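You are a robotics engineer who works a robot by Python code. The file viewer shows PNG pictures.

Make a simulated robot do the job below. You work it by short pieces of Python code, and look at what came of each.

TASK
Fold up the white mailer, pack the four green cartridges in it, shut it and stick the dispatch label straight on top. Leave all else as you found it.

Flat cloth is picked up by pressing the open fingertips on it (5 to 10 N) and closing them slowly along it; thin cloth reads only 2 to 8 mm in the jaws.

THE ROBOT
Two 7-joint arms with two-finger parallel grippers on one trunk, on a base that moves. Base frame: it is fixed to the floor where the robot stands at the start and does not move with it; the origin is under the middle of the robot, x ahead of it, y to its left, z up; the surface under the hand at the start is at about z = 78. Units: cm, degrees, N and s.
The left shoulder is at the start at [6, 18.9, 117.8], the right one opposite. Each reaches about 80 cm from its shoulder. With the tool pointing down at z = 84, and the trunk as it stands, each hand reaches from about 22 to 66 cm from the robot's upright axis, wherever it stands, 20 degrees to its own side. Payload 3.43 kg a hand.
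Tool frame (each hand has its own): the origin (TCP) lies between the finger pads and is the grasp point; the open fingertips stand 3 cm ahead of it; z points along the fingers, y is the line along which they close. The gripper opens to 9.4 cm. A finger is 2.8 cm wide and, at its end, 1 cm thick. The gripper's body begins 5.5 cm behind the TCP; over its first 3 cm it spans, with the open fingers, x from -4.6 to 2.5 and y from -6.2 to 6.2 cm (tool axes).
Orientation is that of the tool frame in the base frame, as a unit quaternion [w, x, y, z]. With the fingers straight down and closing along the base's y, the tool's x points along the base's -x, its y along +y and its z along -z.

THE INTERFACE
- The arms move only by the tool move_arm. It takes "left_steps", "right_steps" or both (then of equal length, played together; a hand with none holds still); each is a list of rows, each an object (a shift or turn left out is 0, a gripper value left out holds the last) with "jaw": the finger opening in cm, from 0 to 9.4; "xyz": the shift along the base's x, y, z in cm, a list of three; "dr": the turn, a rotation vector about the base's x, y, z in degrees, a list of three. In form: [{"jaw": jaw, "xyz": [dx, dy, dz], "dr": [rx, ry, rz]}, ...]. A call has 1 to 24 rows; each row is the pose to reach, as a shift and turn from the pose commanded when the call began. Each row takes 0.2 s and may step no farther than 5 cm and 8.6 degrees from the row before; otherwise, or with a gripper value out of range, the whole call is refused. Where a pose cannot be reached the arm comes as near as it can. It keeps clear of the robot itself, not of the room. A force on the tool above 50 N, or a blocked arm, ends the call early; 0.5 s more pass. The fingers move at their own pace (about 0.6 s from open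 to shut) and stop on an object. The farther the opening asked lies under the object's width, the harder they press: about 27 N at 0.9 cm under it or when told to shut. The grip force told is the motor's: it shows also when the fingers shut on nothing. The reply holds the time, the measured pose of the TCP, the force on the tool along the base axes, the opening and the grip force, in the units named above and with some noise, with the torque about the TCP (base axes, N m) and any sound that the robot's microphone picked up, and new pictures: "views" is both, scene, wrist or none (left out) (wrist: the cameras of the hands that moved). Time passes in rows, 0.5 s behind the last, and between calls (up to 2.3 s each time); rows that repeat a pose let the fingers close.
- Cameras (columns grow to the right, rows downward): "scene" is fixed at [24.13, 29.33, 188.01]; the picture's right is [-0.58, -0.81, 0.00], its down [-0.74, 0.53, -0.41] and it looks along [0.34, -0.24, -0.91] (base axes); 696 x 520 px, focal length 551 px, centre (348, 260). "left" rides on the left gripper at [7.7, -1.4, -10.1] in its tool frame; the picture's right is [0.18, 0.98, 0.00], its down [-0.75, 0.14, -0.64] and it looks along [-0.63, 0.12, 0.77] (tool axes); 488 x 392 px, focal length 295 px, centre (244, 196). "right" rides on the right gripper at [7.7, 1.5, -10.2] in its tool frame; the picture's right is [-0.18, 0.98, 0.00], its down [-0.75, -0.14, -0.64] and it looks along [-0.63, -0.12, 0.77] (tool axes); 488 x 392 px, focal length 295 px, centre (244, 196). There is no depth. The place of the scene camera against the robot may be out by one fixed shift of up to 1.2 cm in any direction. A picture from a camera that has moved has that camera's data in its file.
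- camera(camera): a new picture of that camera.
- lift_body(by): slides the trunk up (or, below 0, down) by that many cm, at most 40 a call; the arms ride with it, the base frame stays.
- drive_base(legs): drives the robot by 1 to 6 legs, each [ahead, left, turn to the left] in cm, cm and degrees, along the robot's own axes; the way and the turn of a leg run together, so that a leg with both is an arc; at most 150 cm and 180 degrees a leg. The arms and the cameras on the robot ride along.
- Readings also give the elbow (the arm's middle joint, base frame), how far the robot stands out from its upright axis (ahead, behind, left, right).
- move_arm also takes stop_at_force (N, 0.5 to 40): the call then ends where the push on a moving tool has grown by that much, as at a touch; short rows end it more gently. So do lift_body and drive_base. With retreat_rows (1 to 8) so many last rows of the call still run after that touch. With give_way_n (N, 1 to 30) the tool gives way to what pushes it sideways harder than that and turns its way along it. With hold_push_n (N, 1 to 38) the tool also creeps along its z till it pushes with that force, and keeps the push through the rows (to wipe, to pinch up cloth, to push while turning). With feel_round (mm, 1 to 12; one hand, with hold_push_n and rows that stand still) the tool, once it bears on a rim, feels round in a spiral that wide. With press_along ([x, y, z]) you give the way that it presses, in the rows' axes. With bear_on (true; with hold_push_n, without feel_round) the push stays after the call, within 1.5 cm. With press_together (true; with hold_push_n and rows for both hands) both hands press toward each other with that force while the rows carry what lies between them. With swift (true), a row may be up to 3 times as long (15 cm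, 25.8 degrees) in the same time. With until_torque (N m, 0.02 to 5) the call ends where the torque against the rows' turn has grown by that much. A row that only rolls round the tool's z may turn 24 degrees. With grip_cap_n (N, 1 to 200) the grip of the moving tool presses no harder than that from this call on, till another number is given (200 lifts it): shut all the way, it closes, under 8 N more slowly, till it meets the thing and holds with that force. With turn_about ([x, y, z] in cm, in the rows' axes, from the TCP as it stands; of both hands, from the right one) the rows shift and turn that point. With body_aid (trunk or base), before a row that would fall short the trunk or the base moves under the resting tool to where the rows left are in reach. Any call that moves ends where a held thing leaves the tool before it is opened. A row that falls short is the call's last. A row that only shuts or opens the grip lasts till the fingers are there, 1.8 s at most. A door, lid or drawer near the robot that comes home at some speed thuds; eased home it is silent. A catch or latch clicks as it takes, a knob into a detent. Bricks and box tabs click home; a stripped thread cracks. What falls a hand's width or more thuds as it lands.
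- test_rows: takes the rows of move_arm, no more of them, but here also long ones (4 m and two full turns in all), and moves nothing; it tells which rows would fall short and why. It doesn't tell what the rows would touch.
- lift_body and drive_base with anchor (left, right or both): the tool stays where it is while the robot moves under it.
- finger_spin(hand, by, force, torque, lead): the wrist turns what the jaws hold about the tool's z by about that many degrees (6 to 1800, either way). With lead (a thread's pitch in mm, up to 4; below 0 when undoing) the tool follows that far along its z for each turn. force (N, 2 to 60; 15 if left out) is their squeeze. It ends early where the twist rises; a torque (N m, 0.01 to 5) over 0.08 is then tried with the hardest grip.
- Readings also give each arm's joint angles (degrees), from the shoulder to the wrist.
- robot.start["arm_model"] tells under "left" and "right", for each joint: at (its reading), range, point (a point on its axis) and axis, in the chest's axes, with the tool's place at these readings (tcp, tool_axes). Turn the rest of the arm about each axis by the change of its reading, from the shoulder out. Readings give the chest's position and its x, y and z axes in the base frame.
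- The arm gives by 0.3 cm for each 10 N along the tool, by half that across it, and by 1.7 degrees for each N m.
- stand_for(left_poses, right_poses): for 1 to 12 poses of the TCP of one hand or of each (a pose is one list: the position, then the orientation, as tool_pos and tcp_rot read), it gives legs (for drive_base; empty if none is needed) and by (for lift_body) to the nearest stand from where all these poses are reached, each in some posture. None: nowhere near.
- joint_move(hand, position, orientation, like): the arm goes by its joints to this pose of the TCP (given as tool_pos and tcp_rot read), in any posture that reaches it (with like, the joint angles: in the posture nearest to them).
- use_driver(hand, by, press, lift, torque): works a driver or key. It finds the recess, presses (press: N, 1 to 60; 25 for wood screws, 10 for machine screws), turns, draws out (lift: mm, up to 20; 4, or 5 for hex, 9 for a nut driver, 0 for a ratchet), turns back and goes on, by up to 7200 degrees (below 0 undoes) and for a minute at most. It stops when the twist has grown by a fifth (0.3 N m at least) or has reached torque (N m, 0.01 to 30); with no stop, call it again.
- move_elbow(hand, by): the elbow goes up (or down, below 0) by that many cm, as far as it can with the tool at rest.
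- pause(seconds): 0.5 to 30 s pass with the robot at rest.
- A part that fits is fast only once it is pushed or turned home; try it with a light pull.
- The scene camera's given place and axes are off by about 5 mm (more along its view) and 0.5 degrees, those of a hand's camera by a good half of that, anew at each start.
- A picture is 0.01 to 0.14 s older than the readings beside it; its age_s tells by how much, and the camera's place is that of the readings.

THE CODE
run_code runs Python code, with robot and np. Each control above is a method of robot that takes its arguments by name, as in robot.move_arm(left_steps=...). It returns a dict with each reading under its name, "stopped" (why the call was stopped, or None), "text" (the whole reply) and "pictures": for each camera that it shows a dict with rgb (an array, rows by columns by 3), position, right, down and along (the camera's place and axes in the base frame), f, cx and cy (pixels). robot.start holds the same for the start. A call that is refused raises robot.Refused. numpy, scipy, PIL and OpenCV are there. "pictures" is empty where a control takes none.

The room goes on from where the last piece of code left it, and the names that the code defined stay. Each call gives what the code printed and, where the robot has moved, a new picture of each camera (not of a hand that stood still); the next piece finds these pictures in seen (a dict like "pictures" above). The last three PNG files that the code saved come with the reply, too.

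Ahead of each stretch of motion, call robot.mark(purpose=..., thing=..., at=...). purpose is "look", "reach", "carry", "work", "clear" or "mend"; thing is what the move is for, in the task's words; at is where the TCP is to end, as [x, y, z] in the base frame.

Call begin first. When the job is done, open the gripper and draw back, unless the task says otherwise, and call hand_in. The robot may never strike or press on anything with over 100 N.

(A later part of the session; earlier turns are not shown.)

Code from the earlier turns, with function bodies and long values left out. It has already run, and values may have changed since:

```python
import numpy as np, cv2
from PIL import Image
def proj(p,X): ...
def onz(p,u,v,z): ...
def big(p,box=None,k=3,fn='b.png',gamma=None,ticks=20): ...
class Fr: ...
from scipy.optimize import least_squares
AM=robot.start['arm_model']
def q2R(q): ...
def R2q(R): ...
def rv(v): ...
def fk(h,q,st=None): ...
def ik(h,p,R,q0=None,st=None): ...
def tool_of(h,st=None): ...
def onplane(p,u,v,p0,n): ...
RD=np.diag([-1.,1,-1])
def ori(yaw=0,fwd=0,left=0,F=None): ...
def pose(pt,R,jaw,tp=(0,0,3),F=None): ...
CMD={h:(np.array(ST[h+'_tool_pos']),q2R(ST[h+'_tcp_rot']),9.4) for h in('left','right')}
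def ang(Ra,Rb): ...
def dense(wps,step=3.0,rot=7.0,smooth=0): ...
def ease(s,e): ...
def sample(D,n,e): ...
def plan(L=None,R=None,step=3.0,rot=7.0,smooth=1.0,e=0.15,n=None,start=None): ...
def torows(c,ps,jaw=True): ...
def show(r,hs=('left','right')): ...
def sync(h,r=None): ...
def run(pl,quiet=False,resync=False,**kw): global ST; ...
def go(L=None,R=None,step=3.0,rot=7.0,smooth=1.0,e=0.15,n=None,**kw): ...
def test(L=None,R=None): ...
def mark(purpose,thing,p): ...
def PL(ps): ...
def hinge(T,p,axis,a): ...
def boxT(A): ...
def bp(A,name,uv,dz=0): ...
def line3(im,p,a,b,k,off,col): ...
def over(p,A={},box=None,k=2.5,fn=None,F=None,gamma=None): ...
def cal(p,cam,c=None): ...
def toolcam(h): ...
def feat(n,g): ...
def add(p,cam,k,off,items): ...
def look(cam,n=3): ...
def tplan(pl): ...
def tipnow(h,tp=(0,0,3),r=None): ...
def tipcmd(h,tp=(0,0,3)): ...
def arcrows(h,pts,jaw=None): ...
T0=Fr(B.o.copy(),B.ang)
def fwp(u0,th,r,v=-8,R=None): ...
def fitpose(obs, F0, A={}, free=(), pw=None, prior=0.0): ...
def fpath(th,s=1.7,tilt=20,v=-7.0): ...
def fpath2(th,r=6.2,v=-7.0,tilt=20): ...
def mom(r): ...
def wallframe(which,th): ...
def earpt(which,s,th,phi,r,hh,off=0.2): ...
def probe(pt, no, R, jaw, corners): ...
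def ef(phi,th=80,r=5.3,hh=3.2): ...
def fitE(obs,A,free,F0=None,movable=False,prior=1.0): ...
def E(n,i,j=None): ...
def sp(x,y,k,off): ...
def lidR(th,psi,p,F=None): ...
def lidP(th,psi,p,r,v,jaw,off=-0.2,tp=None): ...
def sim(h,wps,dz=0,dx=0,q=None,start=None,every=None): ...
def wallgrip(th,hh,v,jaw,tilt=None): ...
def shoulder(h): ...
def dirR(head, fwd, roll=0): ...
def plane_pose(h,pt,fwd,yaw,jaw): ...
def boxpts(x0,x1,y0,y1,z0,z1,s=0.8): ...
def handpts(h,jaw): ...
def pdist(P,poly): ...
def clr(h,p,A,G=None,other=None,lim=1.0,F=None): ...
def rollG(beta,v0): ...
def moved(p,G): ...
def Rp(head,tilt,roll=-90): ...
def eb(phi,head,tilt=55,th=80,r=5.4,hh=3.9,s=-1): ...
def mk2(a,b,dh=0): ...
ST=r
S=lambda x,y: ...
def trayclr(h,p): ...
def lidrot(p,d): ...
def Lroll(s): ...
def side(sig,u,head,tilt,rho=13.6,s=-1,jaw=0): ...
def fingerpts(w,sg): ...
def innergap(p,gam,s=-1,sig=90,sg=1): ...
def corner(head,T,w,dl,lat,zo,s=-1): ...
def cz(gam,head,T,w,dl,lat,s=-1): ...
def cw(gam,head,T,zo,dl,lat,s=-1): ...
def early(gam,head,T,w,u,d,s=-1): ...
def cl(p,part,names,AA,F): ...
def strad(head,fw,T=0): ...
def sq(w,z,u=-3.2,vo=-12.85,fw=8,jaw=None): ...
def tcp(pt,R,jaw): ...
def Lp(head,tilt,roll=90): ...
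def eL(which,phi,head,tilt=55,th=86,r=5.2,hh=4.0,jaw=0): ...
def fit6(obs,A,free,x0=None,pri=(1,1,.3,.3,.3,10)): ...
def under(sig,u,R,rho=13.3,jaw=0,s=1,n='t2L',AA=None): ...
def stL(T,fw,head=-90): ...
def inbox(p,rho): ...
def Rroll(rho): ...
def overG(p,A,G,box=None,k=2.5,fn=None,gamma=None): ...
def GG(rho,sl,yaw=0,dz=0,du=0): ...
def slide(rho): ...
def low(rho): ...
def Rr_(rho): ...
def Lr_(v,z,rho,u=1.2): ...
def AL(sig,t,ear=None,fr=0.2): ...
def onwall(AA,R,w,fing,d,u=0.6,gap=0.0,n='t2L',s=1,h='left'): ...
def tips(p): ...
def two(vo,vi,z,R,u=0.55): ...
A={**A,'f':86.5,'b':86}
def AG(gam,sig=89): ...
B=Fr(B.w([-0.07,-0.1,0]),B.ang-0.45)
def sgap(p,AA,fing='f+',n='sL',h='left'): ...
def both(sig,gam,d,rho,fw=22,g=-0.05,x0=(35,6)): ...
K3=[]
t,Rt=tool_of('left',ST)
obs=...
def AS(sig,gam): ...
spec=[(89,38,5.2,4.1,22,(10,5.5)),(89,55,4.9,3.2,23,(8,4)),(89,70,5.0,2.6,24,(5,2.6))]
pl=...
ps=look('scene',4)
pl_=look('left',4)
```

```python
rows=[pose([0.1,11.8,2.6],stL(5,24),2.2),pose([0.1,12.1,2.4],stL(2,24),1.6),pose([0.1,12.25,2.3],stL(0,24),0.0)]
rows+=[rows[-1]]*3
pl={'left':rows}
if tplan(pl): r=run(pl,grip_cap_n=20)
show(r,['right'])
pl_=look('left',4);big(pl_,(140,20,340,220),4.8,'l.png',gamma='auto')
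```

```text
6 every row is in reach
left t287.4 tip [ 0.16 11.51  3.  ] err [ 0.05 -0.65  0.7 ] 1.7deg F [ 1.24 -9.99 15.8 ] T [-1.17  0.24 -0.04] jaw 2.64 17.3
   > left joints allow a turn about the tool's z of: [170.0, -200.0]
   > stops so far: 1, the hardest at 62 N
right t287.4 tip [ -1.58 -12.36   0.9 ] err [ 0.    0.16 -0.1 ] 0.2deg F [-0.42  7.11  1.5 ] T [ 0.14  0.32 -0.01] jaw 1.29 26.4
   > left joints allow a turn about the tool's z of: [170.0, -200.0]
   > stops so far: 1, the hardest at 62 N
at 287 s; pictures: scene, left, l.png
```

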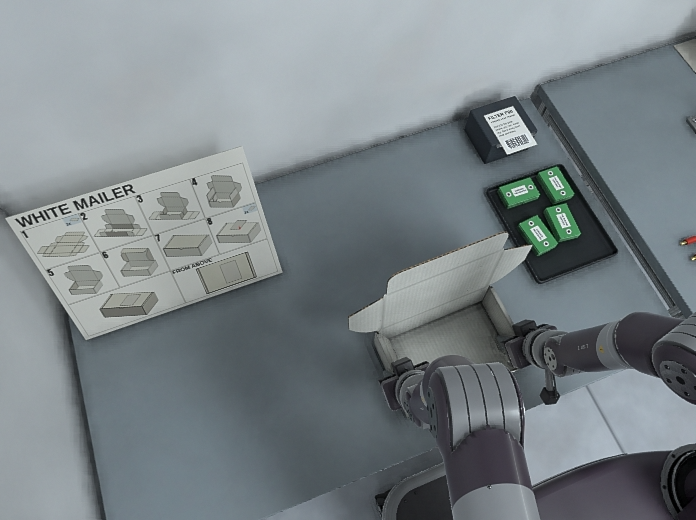

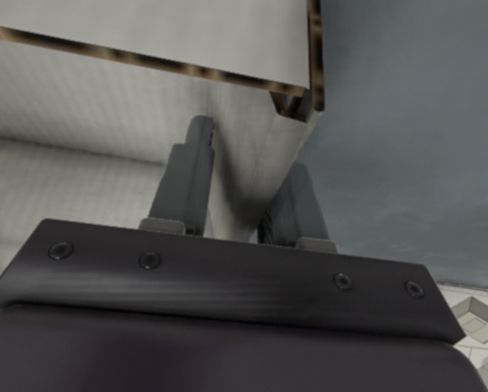

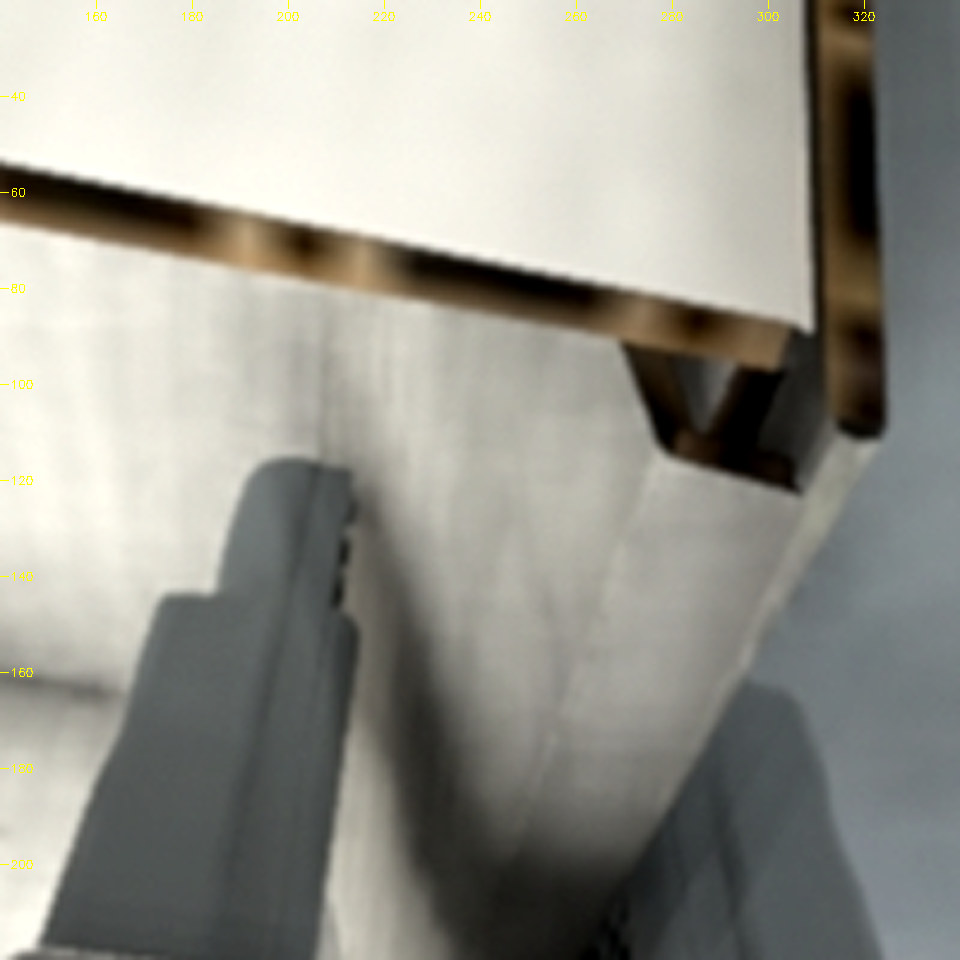

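```python
rows=[pose([0.1,12.0,2.8],stL(1.5,24),0),pose([0.1,12.1,3.15],stL(3,24),0),pose([0.1,12.2,3.2],stL(3,24),0),pose([0.1,12.25,3.2],stL(2,24),0)]
r=run({'left':rows},grip_cap_n=200)
show(r,['right'])
pl_=look('left',4);big(pl_,(140,20,340,220),4.8,'l.png',gamma='auto')
```

```text
left t288.7 tip [-0.02 11.8   3.16] err [-0.1  -0.4  -0.04] 1.2deg F [-0.39 -2.57  2.  ] T [-0.75  0.07  0.1 ] jaw 1.7 24.1
   > left joints allow a turn about the tool's z of: [170.0, -190.0]
   > stops so far: 1, the hardest at 62 N
right t288.7 tip [ -1.57 -12.35   0.9 ] err [ 0.01  0.17 -0.1 ] 0.2deg F [-0.31  2.09  0.6 ] T [0.11 0.12 0.05] jaw 1.29 27.6
   > left joints allow a turn about the tool's z of: [170.0, -190.0]
   > stops so far: 1, the hardest at 62 N
at 289 s; pictures: scene, left, l.png
```

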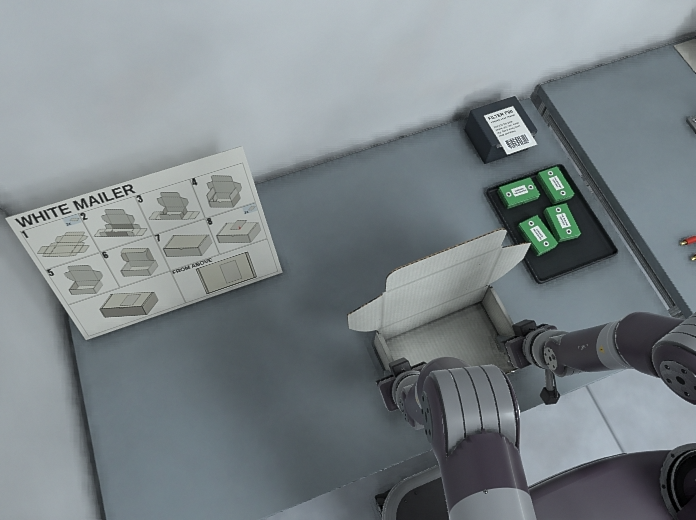

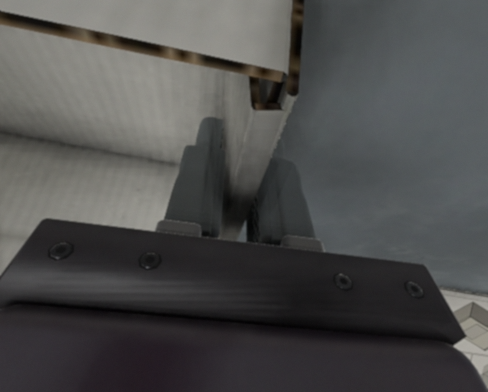

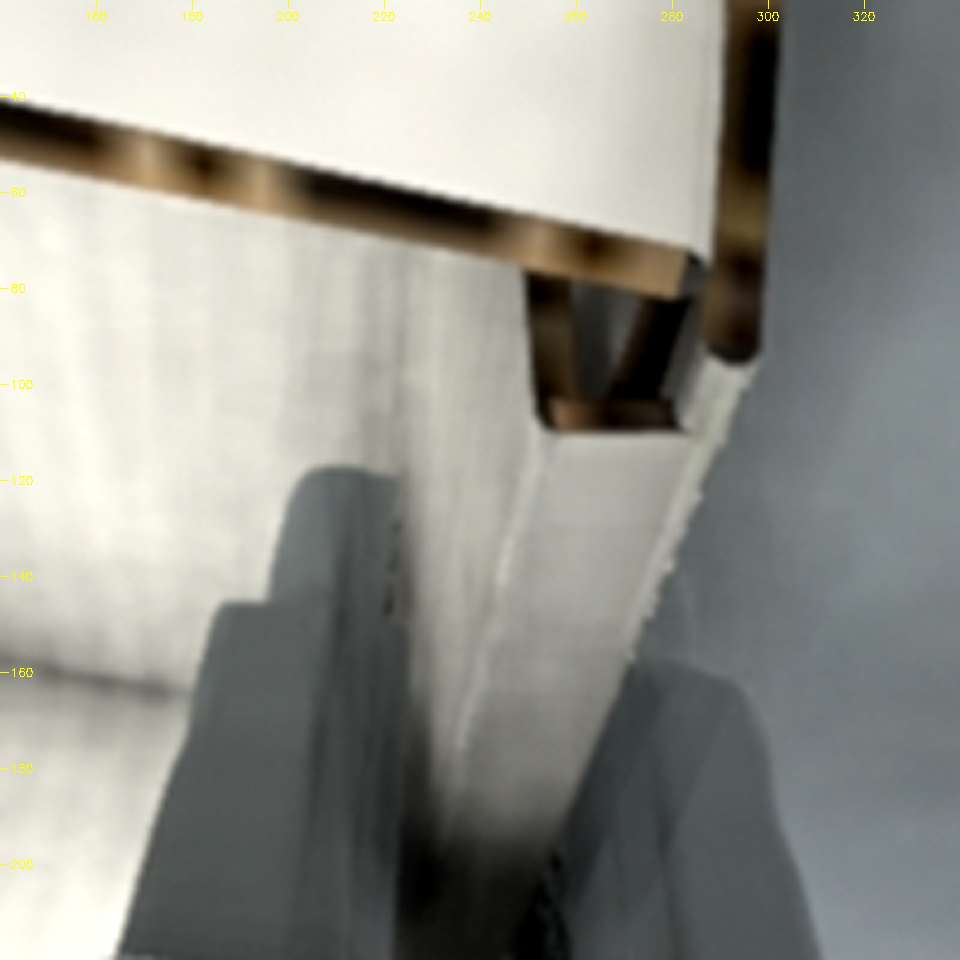

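```python
rows=[pose([0.1,12.42,3.25],stL(0,24),0),pose([0.1,12.6,3.25],stL(-2,24),0),pose([0.1,12.8,3.25],stL(-4.5,24),0)]
pl={'left':rows+[rows[-1]]}
if tplan(pl): r=run(pl)
show(r,['right'])
pl_=look('left',4);big(pl_,(140,20,340,220),4.8,'l.png',gamma='auto')
```

```text
4 every row is in reach
left t289.7 tip [-0.04 12.31  3.31] err [-0.11 -0.43  0.08] 1.4deg F [-0.61 -3.76  2.  ] T [-0.75  0.01 -0.09] jaw 1.51 18.6
   > left joints allow a turn about the tool's z of: [170.0, -230.0]
   > stops so far: 1, the hardest at 62 N
right t289.7 tip [ -1.54 -12.34   0.9 ] err [ 0.04  0.18 -0.1 ] 0.2deg F [-0.16  4.39  2.1 ] T [-0.08  0.08  0.09] jaw 1.29 26.6
   > left joints allow a turn about the tool's z of: [170.0, -230.0]
   > stops so far: 1, the hardest at 62 N
at 290 s; pictures: scene, left, l.png
```

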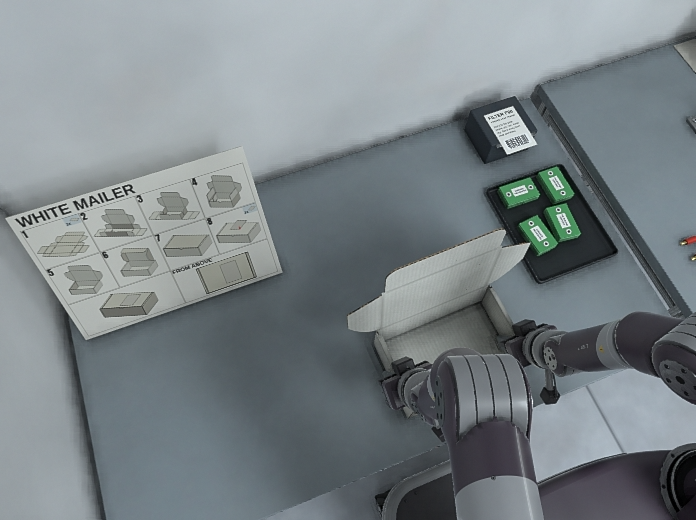

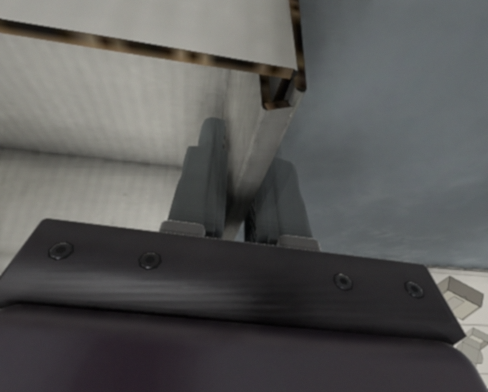

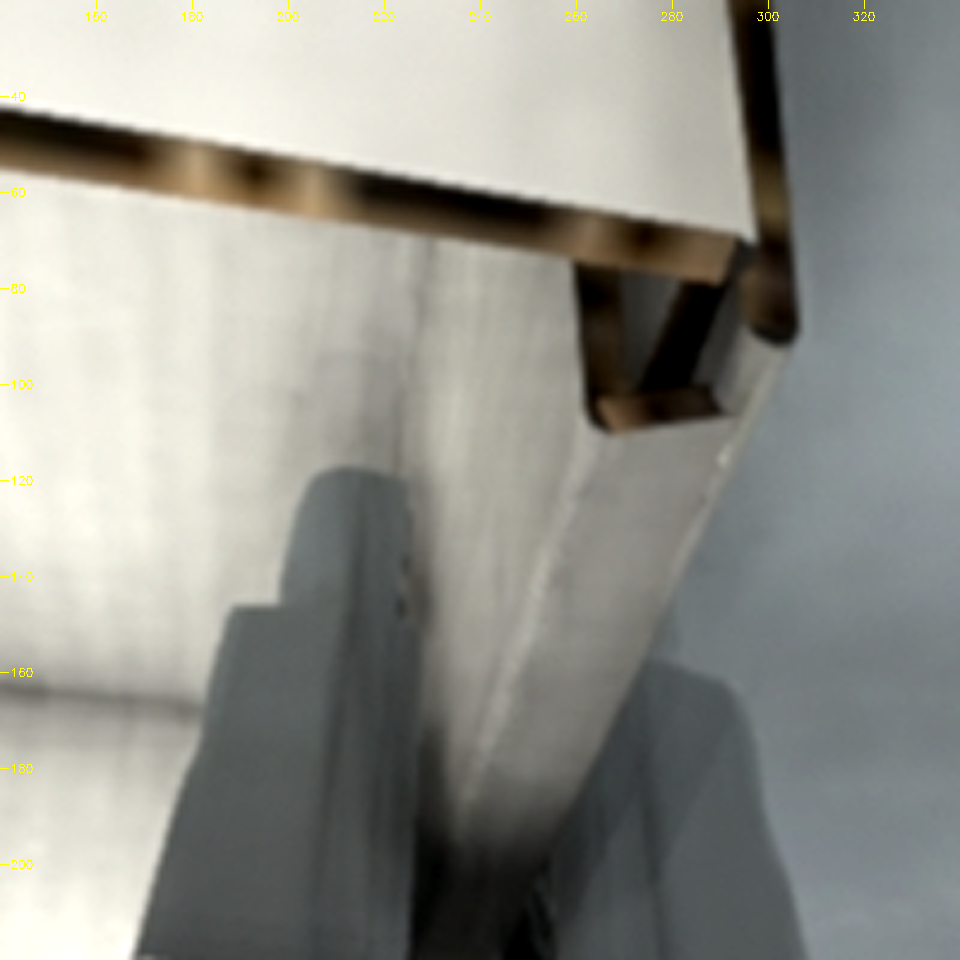

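```python
pl_=look('left',8);big(pl_,(200,50,320,130),8,'l.png',gamma='auto',ticks=10);big(pl_,(190,50,270,130),11,'l2.png',gamma='auto',ticks=10)
im=pl_['rgb'].astype(float).mean(2);print(np.round(im[78:84,215:240].mean(0)).astype(int));print(np.round(im[98:104,215:240].mean(0)).astype(int))
obs=[(pl_,'t2L',(-7.7,20.65),(265.5,105.5)),(pl_,'t1L',(-7.7,20.05),(291,103)),(pl_,'sL',(-8.1,20.05),(301,89)),(pl_,'t2L',[(-7.7,20.65),(-7.4,28.05)],(264.5,80)),(pl_,'sL',[(-8.1,12.4),(-8.1,20.05)],(295,8)),(pl_,'f',(-15.45,12.2),(293,75)),(pl_,'f',[(-15.45,-12.2),(-15.45,12.2)],(10,26)),(pl_,'base',[(7.9,-12.2),(7.9,12.2)],(10,148)),(pl_,'base',[(7.9,-12.2),(7.9,12.2)],(178,167)),(pl_,'t2L',[(-7.7,20.65),(7.7,20.65)],(240,185))]
F1,A2=fitE(obs,{**AS(90,85),'t1L':75,'t2L':100},['f','sL','t1L','t2L'],movable=True,prior=3)
print(bp(A2,'t2L',[(0,20.65),(0,28.05)]));print(F1.l(onz(pl_,228,75,78.25)),F1.l(onz(pl_,224,105,78.25)))
t,Rt=tool_of('left',ST);print(F1.l(t+Rt@[0,-.75,3]),F1.l(t+Rt@[0,-.5,0]),F1.l(t+Rt@[0,.5,-2]),B.dl(Rt[:,2]))
```

```text
[117 115 113 110 110 110 110 110 110 108 104 100  96  96 100 103 106 109
 112 113 113 114 116 116 113]
[100  96  95  95  95  94  93  91  91  93  95  97  99 102 107 111 113 115
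 116 119 120 117 115 114 113]
shift [-0.29 -0.1   0.68] {'f': 87.1, 'sL': 90.1, 't1L': 72.0, 't2L': 107.5} res [ 0.2  0.8  2.4  0.4 -0.6 -0.9 -0.  -1.6  0.4 -0.4 -0.7 -0.5 -0.1 -1.8]
[[ 0.   11.82  7.98]
 [ 0.   11.76  0.59]]
[-1.52 11.61  0.25] [ 0.56 11.67  0.25]
[ 0.4  11.66  3.27] [-0.79 11.75  6.03] [-1.59 12.64  7.92] [ 0.4   0.06 -0.92]
at 290 s; pictures: l.png, l2.png
```

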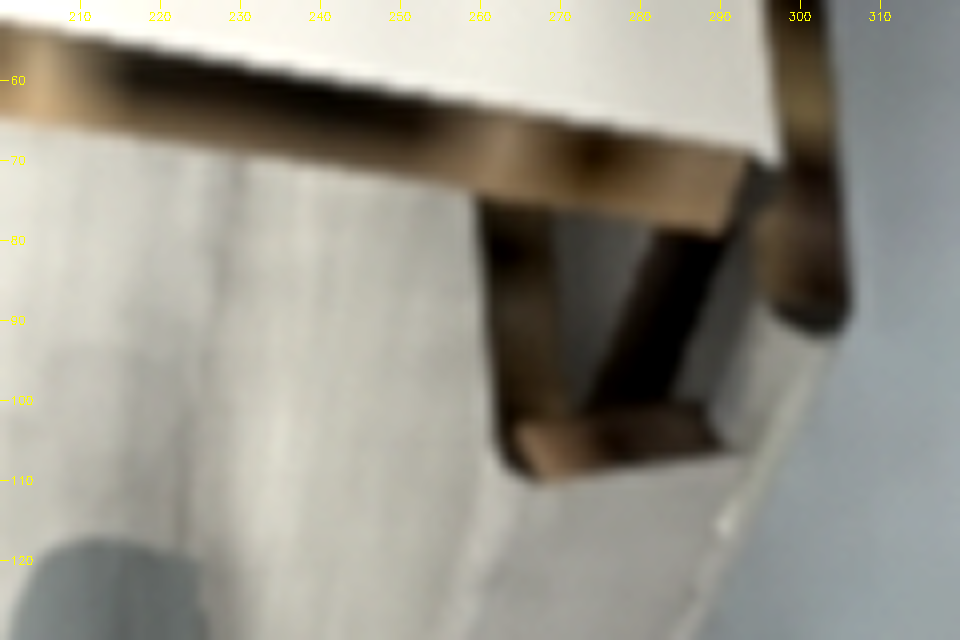

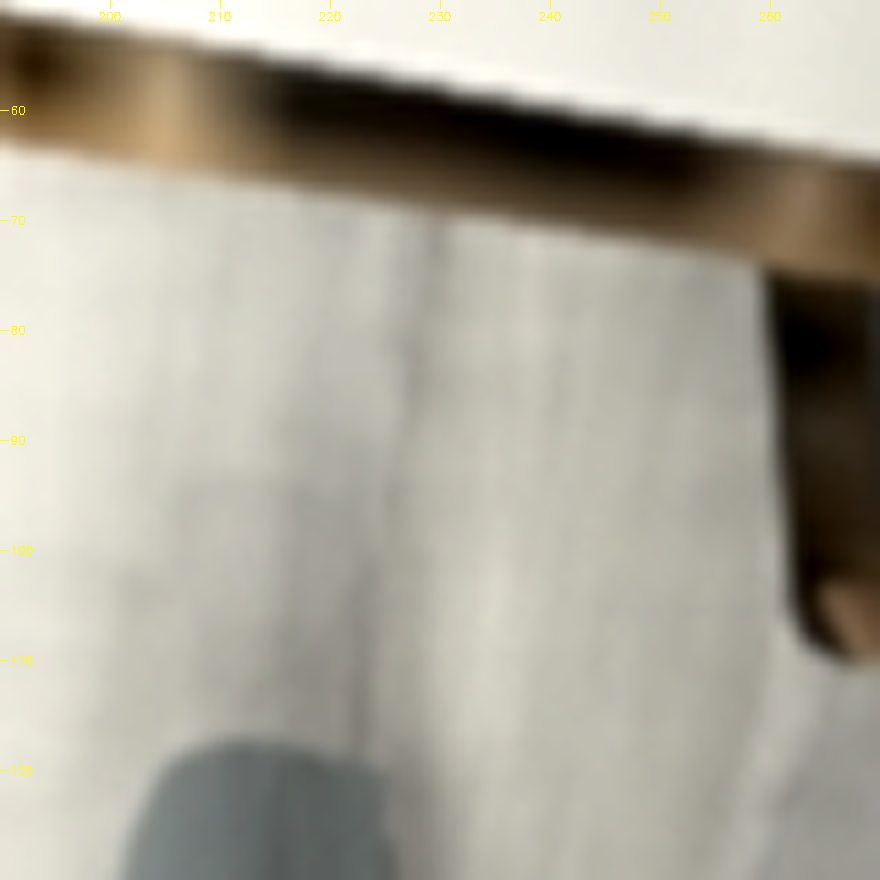

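```python
rows=[pose([0.15,12.55,2.9],stL(-2,24.5),0),pose([0.3,12.3,2.3],stL(-0.5,25.5),0),pose([0.45,12.25,1.7],stL(0,26.5),0),pose([0.5,12.25,1.3],stL(0,26.5),0)]
pl={'left':rows}
if tplan(pl): r=run(pl,grip_cap_n=11)
if not r['stopped']:
    p=CMD['left'];e=p[0]+p[1]@np.array([2.25,0,-5.5]);rows=[]
    for fw in [26.5]*5+[27.3,28.1,28.9,29.7,30,30]:
        R2=stL(0,fw);rows.append((e-R2@np.array([2.25,0,-5.5]),R2,0))
    r=run({'left':rows},hold_push_n=35,press_along=[0,0,-1],resync=True)
pl_=look('left',4);big(pl_,(140,20,340,260),4,'l.png',gamma='auto')
```

```text
4 every row is in reach
left t290.8 tip [ 0.3  12.01  1.67] err [-0.18 -0.26  0.39] 0.5deg F [-1.96  2.91 12.3 ] T [0.01 0.04 0.11] jaw 1.39 8.3
   > left joints allow a turn about the tool's z of: [170.0, -190.0]
   > heard: click, click
   > stops so far: 1, the hardest at 62 N
left t293.2 tip [ 0.38 11.95  1.04] err [-0.35 -0.3  -0.53] 3.5deg F [-1.69  4.73 34.8 ] T [0.13 1.97 0.22] jaw 1.4 9.6
   > left joints allow a turn about the tool's z of: [170.0, -180.0]
   > stops so far: 1, the hardest at 62 N
at 293 s; pictures: scene, left, l.png
```

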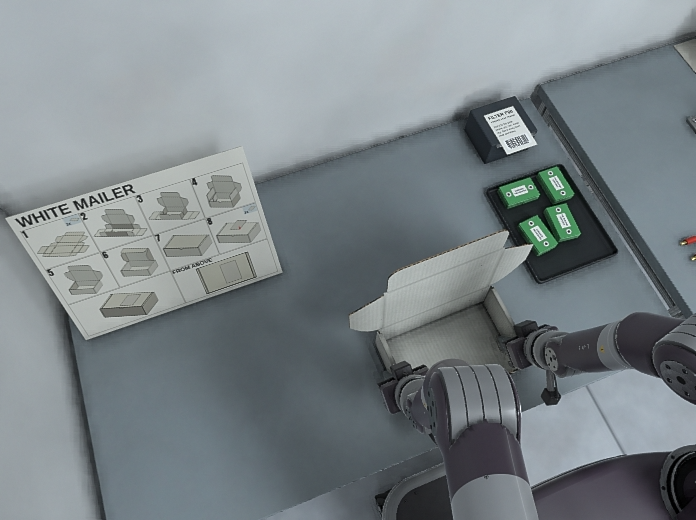

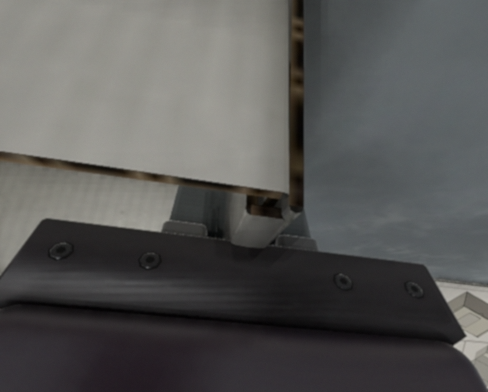

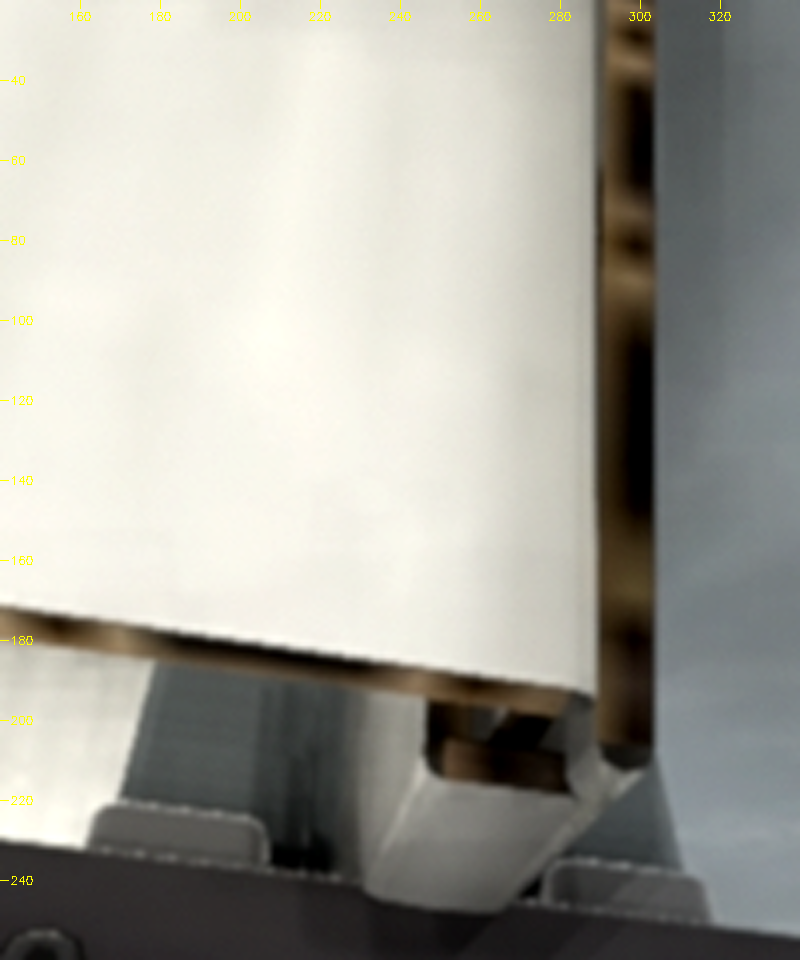

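```python
ps=look('scene',10);pr=look('right',5)
big(ps,(475,150,625,290),7,'s.png',ticks=10);big(ps,(455,85,555,175),10,'s2.png',ticks=10);big(pr,(0,200,180,320),5.5,'r.png',ticks=10)
print(ST['robot x, y, heading'],T0.l(B.o),B.ang-T0.ang)
```

```text
[-5.98, 6.85, -14.4] [-1.66 -5.58  0.  ] 0.9736701518424553
at 293 s; pictures: s.png, s2.png, r.png
```

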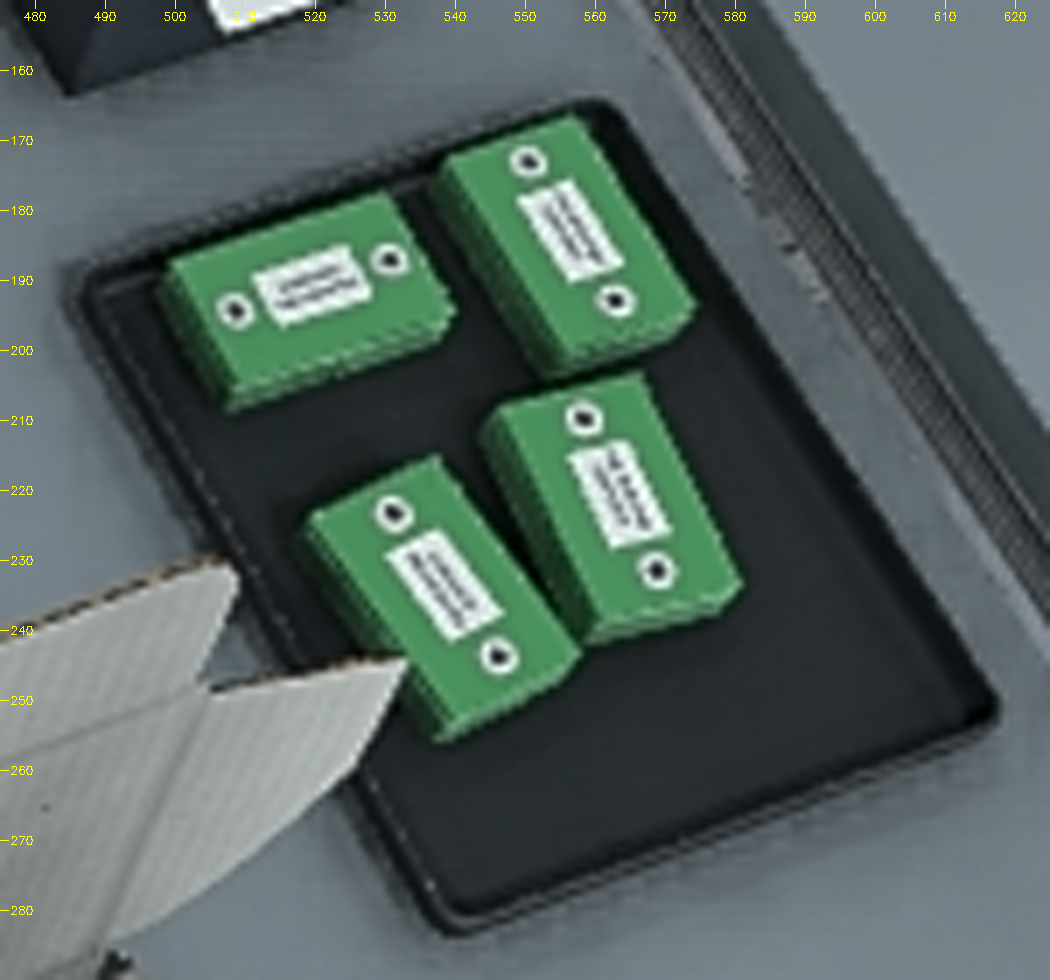

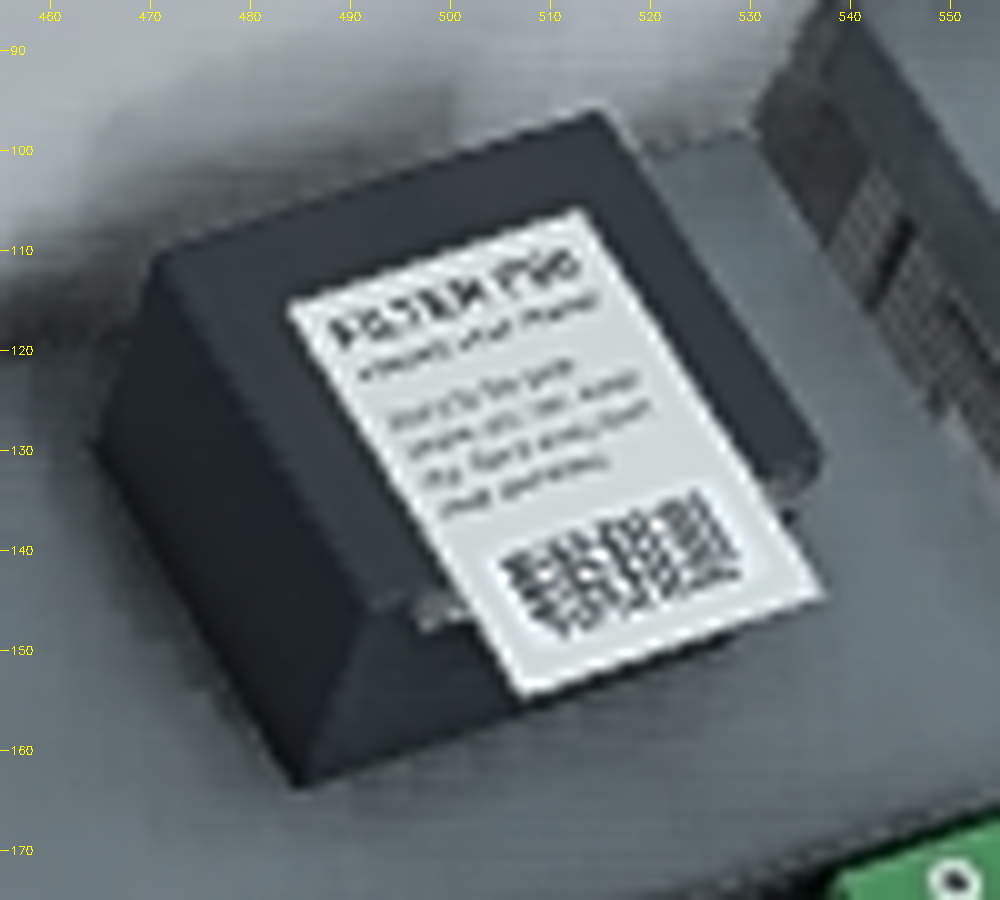

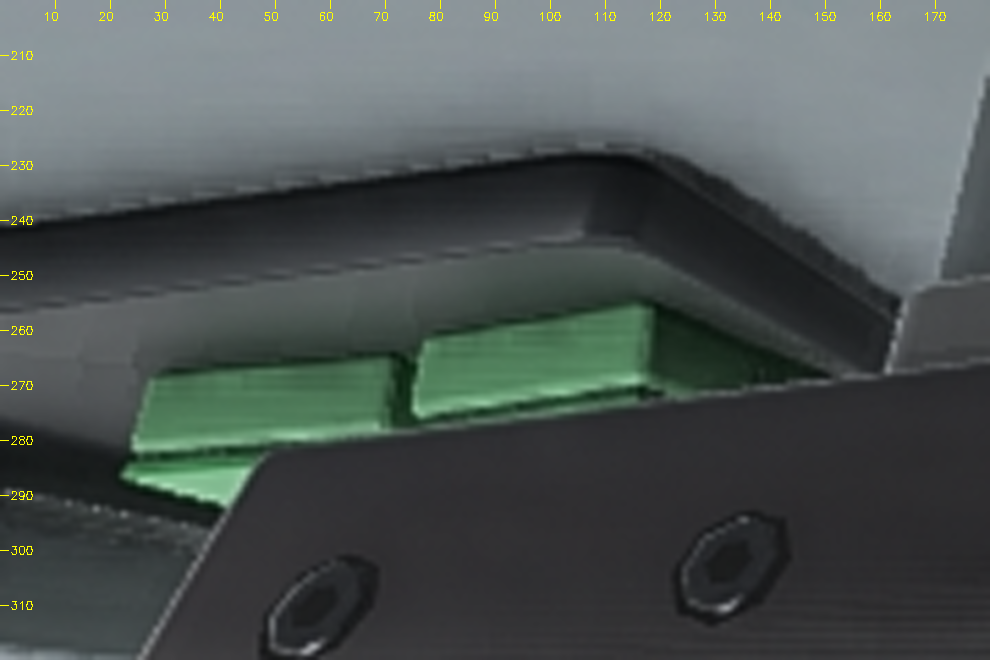

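```python
rings={'A':[(546.3,243.7),(531.3,223.2)],'B':[(568.9,231.3),(558.4,209.6)],'C':[(508.6,194.2),(530.7,187.1)],'D':[(563.0,192.8),(550.5,173.0)]}
def cart(k,zt):
    a,b=[T0.l(onz(ps,*p,78+zt)) for p in rings[k]];d=b-a;return (a+b)/2,np.degrees(np.arctan2(d[1],d[0])),np.linalg.norm(d)
def cpt(c,yaw,l,w,z): return T0.w(np.r_[c[:2]+rv([0,0,yaw])[:2,:2]@[l,w],z])
def f(x):
    L,Wd,zt,zb,sx,sy=x;o=[]
    cs={k:cart(k,zt) for k in rings}
    for k,l,w,top,px in[('A',1,1,1,(519.3,224)),('A',1,-1,1,(537.5,214.8)),('A',-1,-1,1,(558.2,243)),('B',1,-1,1,(566.5,203)),('B',-1,-1,1,(581.3,233.5)),('B',1,1,1,(546.5,208.5)),('D',1,-1,1,(557,166.3)),('D',-1,-1,1,(574.8,193.5)),('D',1,1,1,(539,172.5)),('C',1,1,1,(530.5,177)),('C',-1,1,1,(499.3,187)),('C',1,-1,1,(540.5,194.3)),('A',-1,1,0,(537.5,256)),('C',-1,-1,0,(507,209.3))]:
        o+=list(proj(ps,cpt(*cs[k][:2],l*L/2,w*Wd/2,zt if top else zb))-px)
    for k,l,w,top,px in[('A',-1,1,0,(118.5,255.3)),('A',-1,-1,0,(77,261)),('A',-1,1,1,(119,273.5)),('B',-1,1,0,(72.5,264)),('B',-1,-1,0,(28,267.5)),('B',-1,-1,1,(22,286))]:
        o+=list(.5*(proj(pr,cpt(*cs[k][:2],l*L/2,w*Wd/2,zt if top else zb)+T0.d([sx,sy,0]))-px))
    return np.r_[o,sx*2,sy*2]
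s=least_squares(f,[8,5,3,.4,0,0]);print(s.x,s.fun.round(1))
for k in rings: print(k,cart(k,s.x[2]),B.l(T0.w(cart(k,s.x[2])[0])))
for px in[(487,190),(560,164),(617,252),(540,283)]: print(T0.l(onz(ps,*px,79.8)))
```

```text
[7.82 4.87 2.41 0.53 0.09 0.34] [-0.  -0.3  0.   0.1  0.3  0.1 -0.1 -0.  -0.  -0.4 -0.2 -0.6  0.4 -0.2
  0.1 -0.2 -0.1 -0.  -0.3  0.1  0.1 -0.1 -0.4  0.1 -0.3  0.  -0.3 -0.6
  0.4 -0.4  0.1  0.  -1.1  0.1  0.4  0.1 -0.3  0.2  0.2  0.1  0.2  0.7]
A (array([ 15.39, -35.22,   2.41]), np.float64(6.178686941109364), np.float64(5.630331548781198)) [ 16.54 -29.93   2.41]
B (array([ 16.26, -41.94,   2.41]), np.float64(-5.977687682963052), np.float64(5.611548756711165)) [ 17.3  -36.66   2.41]
C (array([ 26.49, -36.5 ,   2.41]), np.float64(-91.38933389081261), np.float64(5.576829489018877)) [ 27.62 -31.39   2.41]
D (array([ 25.31, -45.39,   2.41]), np.float64(0.14624150358399768), np.float64(5.648534961725858)) [ 26.29 -40.26   2.41]
[ 29.57 -29.95   1.8 ]
[ 29.78 -49.08   1.8 ]
[  5.53 -49.2    1.8 ]
[  5.14 -30.05   1.8 ]
at 293 s; pictures: none, as the robot has not moved
```

```python
CT={k:(cart(k,2.41)[0]+[0.05,0.25,0],cart(k,2.41)[1]) for k in rings}
def stq(dx=0,dy=0,dz=0):
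    st=dict(ST);st['chest position']=list(np.array(ST['chest position'])+[0,0,dz]+T0.d([dx,dy,0]));return st
def tor(yaw,fw,roll=0,T=0): return T0.R@rv([0,0,yaw])@rv([0,-fw,0])@rv([T,0,0])@rv([0,0,roll])@RD
def best(h,p,st,n=14,seed=0):
    rg=np.array(AM[h]['range']);rs=np.random.RandomState(seed);out=[]
    for i in range(n):
        q0=np.array([0,30,30,80,0,0,0.])+rs.uniform(-1,1,7)*[40,30,30,30,150,60,150]
        q,e=ik(h,p[0],p[1],q0,st);out.append((e,q))
    return sorted(out,key=lambda x:x[0])
for dx,dy in((0,0),(5,-4),(6,-8)):
    for k,fw in(('A',15),('B',15),('C',20),('C',28),('D',20),('D',28)):
        c,yaw=CT[k];yaw=0 if k=='C' else yaw
        p=pose([c[0],c[1],1.3],tor(yaw,fw),5,F=T0);o=best('right',p,stq(dx,dy),6)
        print(dx,dy,k,fw,round(o[0][0],1),o[0][1].round(0))
```

```text
0 0 A 15 0.0 [ 15.  57.  29.  59.  14.  22. -33.]
0 0 B 15 0.0 [ 20.  63.  22.  55.   8.  25. -21.]
0 0 C 20 0.0 [ 13.  92.  -5.  36.   7.  39. -17.]
0 0 C 28 0.0 [ 14.  77.  15.  40.  17.  22. -27.]
0 0 D 20 0.5 [ 22. 104. -12.  20.   9.  50. -26.]
0 0 D 28 0.0 [ 23.  84.   9.  33.  21.  30. -39.]
5 -4 A 15 0.0 [ 11.  52.  25.  82.  30.   9. -46.]
5 -4 B 15 0.0 [ 18.  49.  35.  67.  12.  14. -23.]
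5 -4 C 20 0.0 [ 10.  67.  20.  52.   9.  22. -17.]
5 -4 C 28 0.0 [ 10.  64.  22.  62.  39.   7. -48.]
5 -4 D 20 0.0 [ 20.  69.  19.  48.  15.  26. -32.]
5 -4 D 28 0.0 [ 21.  65.  22.  56.  44.  14. -61.]
6 -8 A 15 0.0 [  6.  49.  28.  84.  33.   5. -44.]
6 -8 B 15 0.0 [ 13.  46.  37.  72.  10.  10. -16.]
6 -8 C 20 0.0 [  5.  63.  23.  56.   6.  18. -10.]
6 -8 C 28 0.0 [  6.  63.  18.  70.  64.   3. -69.]
6 -8 D 20 0.0 [ 16.  63.  25.  53.  15.  21. -29.]
6 -8 D 28 0.0 [ 17.  63.  20.  66.  64.   9. -78.]
at 293 s; pictures: none, as the robot has not moved
```

```python
big(ps,(330,215,560,420),4.6,'s.png',gamma='auto')
A={**A,'sL':90,'t1L':88,'t2L':92,'efL':90,'ebL':90,'sR':90,'t1R':82,'t2R':98}
for h in('left','right'):
    t,Rt=tool_of(h,ST);print(h,B.l(t),B.dl(Rt[:,1]),ST[h+'_joint angles'])
```

```text
left [-0.95 11.95  3.73] [ 0.  1. -0.] [-17.4, 22.1, 67.4, 88.9, 18.8, -25.1, -1.0]
right [ -3.02 -12.57   3.69] [-0.01  1.   -0.  ] [-12.6, 3.9, 91.3, 74.3, -158.6, 12.6, 169.6]
at 293 s; pictures: s.png
```

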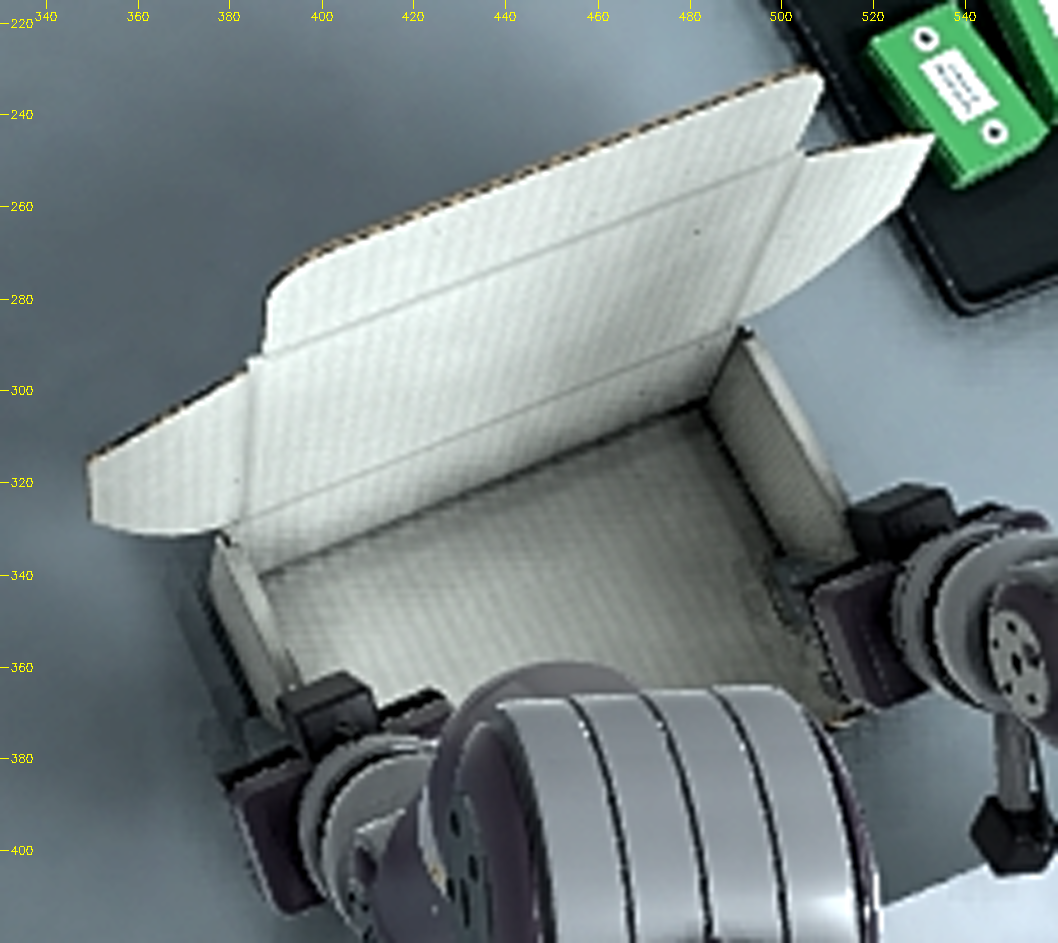

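```python
import inspect
ps=look('scene',4);pL=look('left',2);pR=look('right',2)
obs=[(ps,'flap',(38.05,9.1),(400,268)),(ps,'flap',(38.05,-9.1),(500,230.5)),(ps,'wL',(27.95,18),(349,315)),(ps,'wR',(27.95,-18),(533,244.5)),(ps,'b',(15.45,12.2),(378.5,331.5)),(ps,'b',(15.45,-12.2),(491,287))]
F2,A2=fitE(obs,A,['b','lid','flap'],movable=True)
over(ps,A2,(320,200,580,440),4,'a.png',F2)
Image.fromarray(ps['rgb']).resize((1392,1040),Image.BICUBIC).save('b.png')
Image.fromarray(np.hstack([pL['rgb'],pR['rgb']])).save('c.png')
show(ST);print(T0.l(B.o),B.ang-T0.ang)
```

```text
shift [-0.02 -0.05 -0.04] {'b': 89.4, 'lid': -5.7, 'flap': -0.4} res [-1.3  0.5  0.8 -0.4 -0.4  0.3  0.1 -0.2  0.4 -0.4  0.6 -0.1]
left t293.2 tip [ 0.38 11.95  1.04] err [0. 0. 0.] 0.0deg F [-1.69  4.73 34.8 ] T [0.13 1.97 0.22] jaw 1.4 9.6
right t293.2 tip [ -1.86 -12.57   0.92] err [-0.28 -0.03 -0.07] 0.3deg F [-1.6  -1.02  0.4 ] T [ 0.03  0.15 -0.1 ] jaw 1.29 27.2
   > left joints allow a turn about the tool's z of: [170.0, -180.0]
   > stops so far: 1, the hardest at 62 N
[-1.66 -5.58  0.  ] 0.9736701518424553
at 293 s; pictures: a.png, b.png, c.png
```

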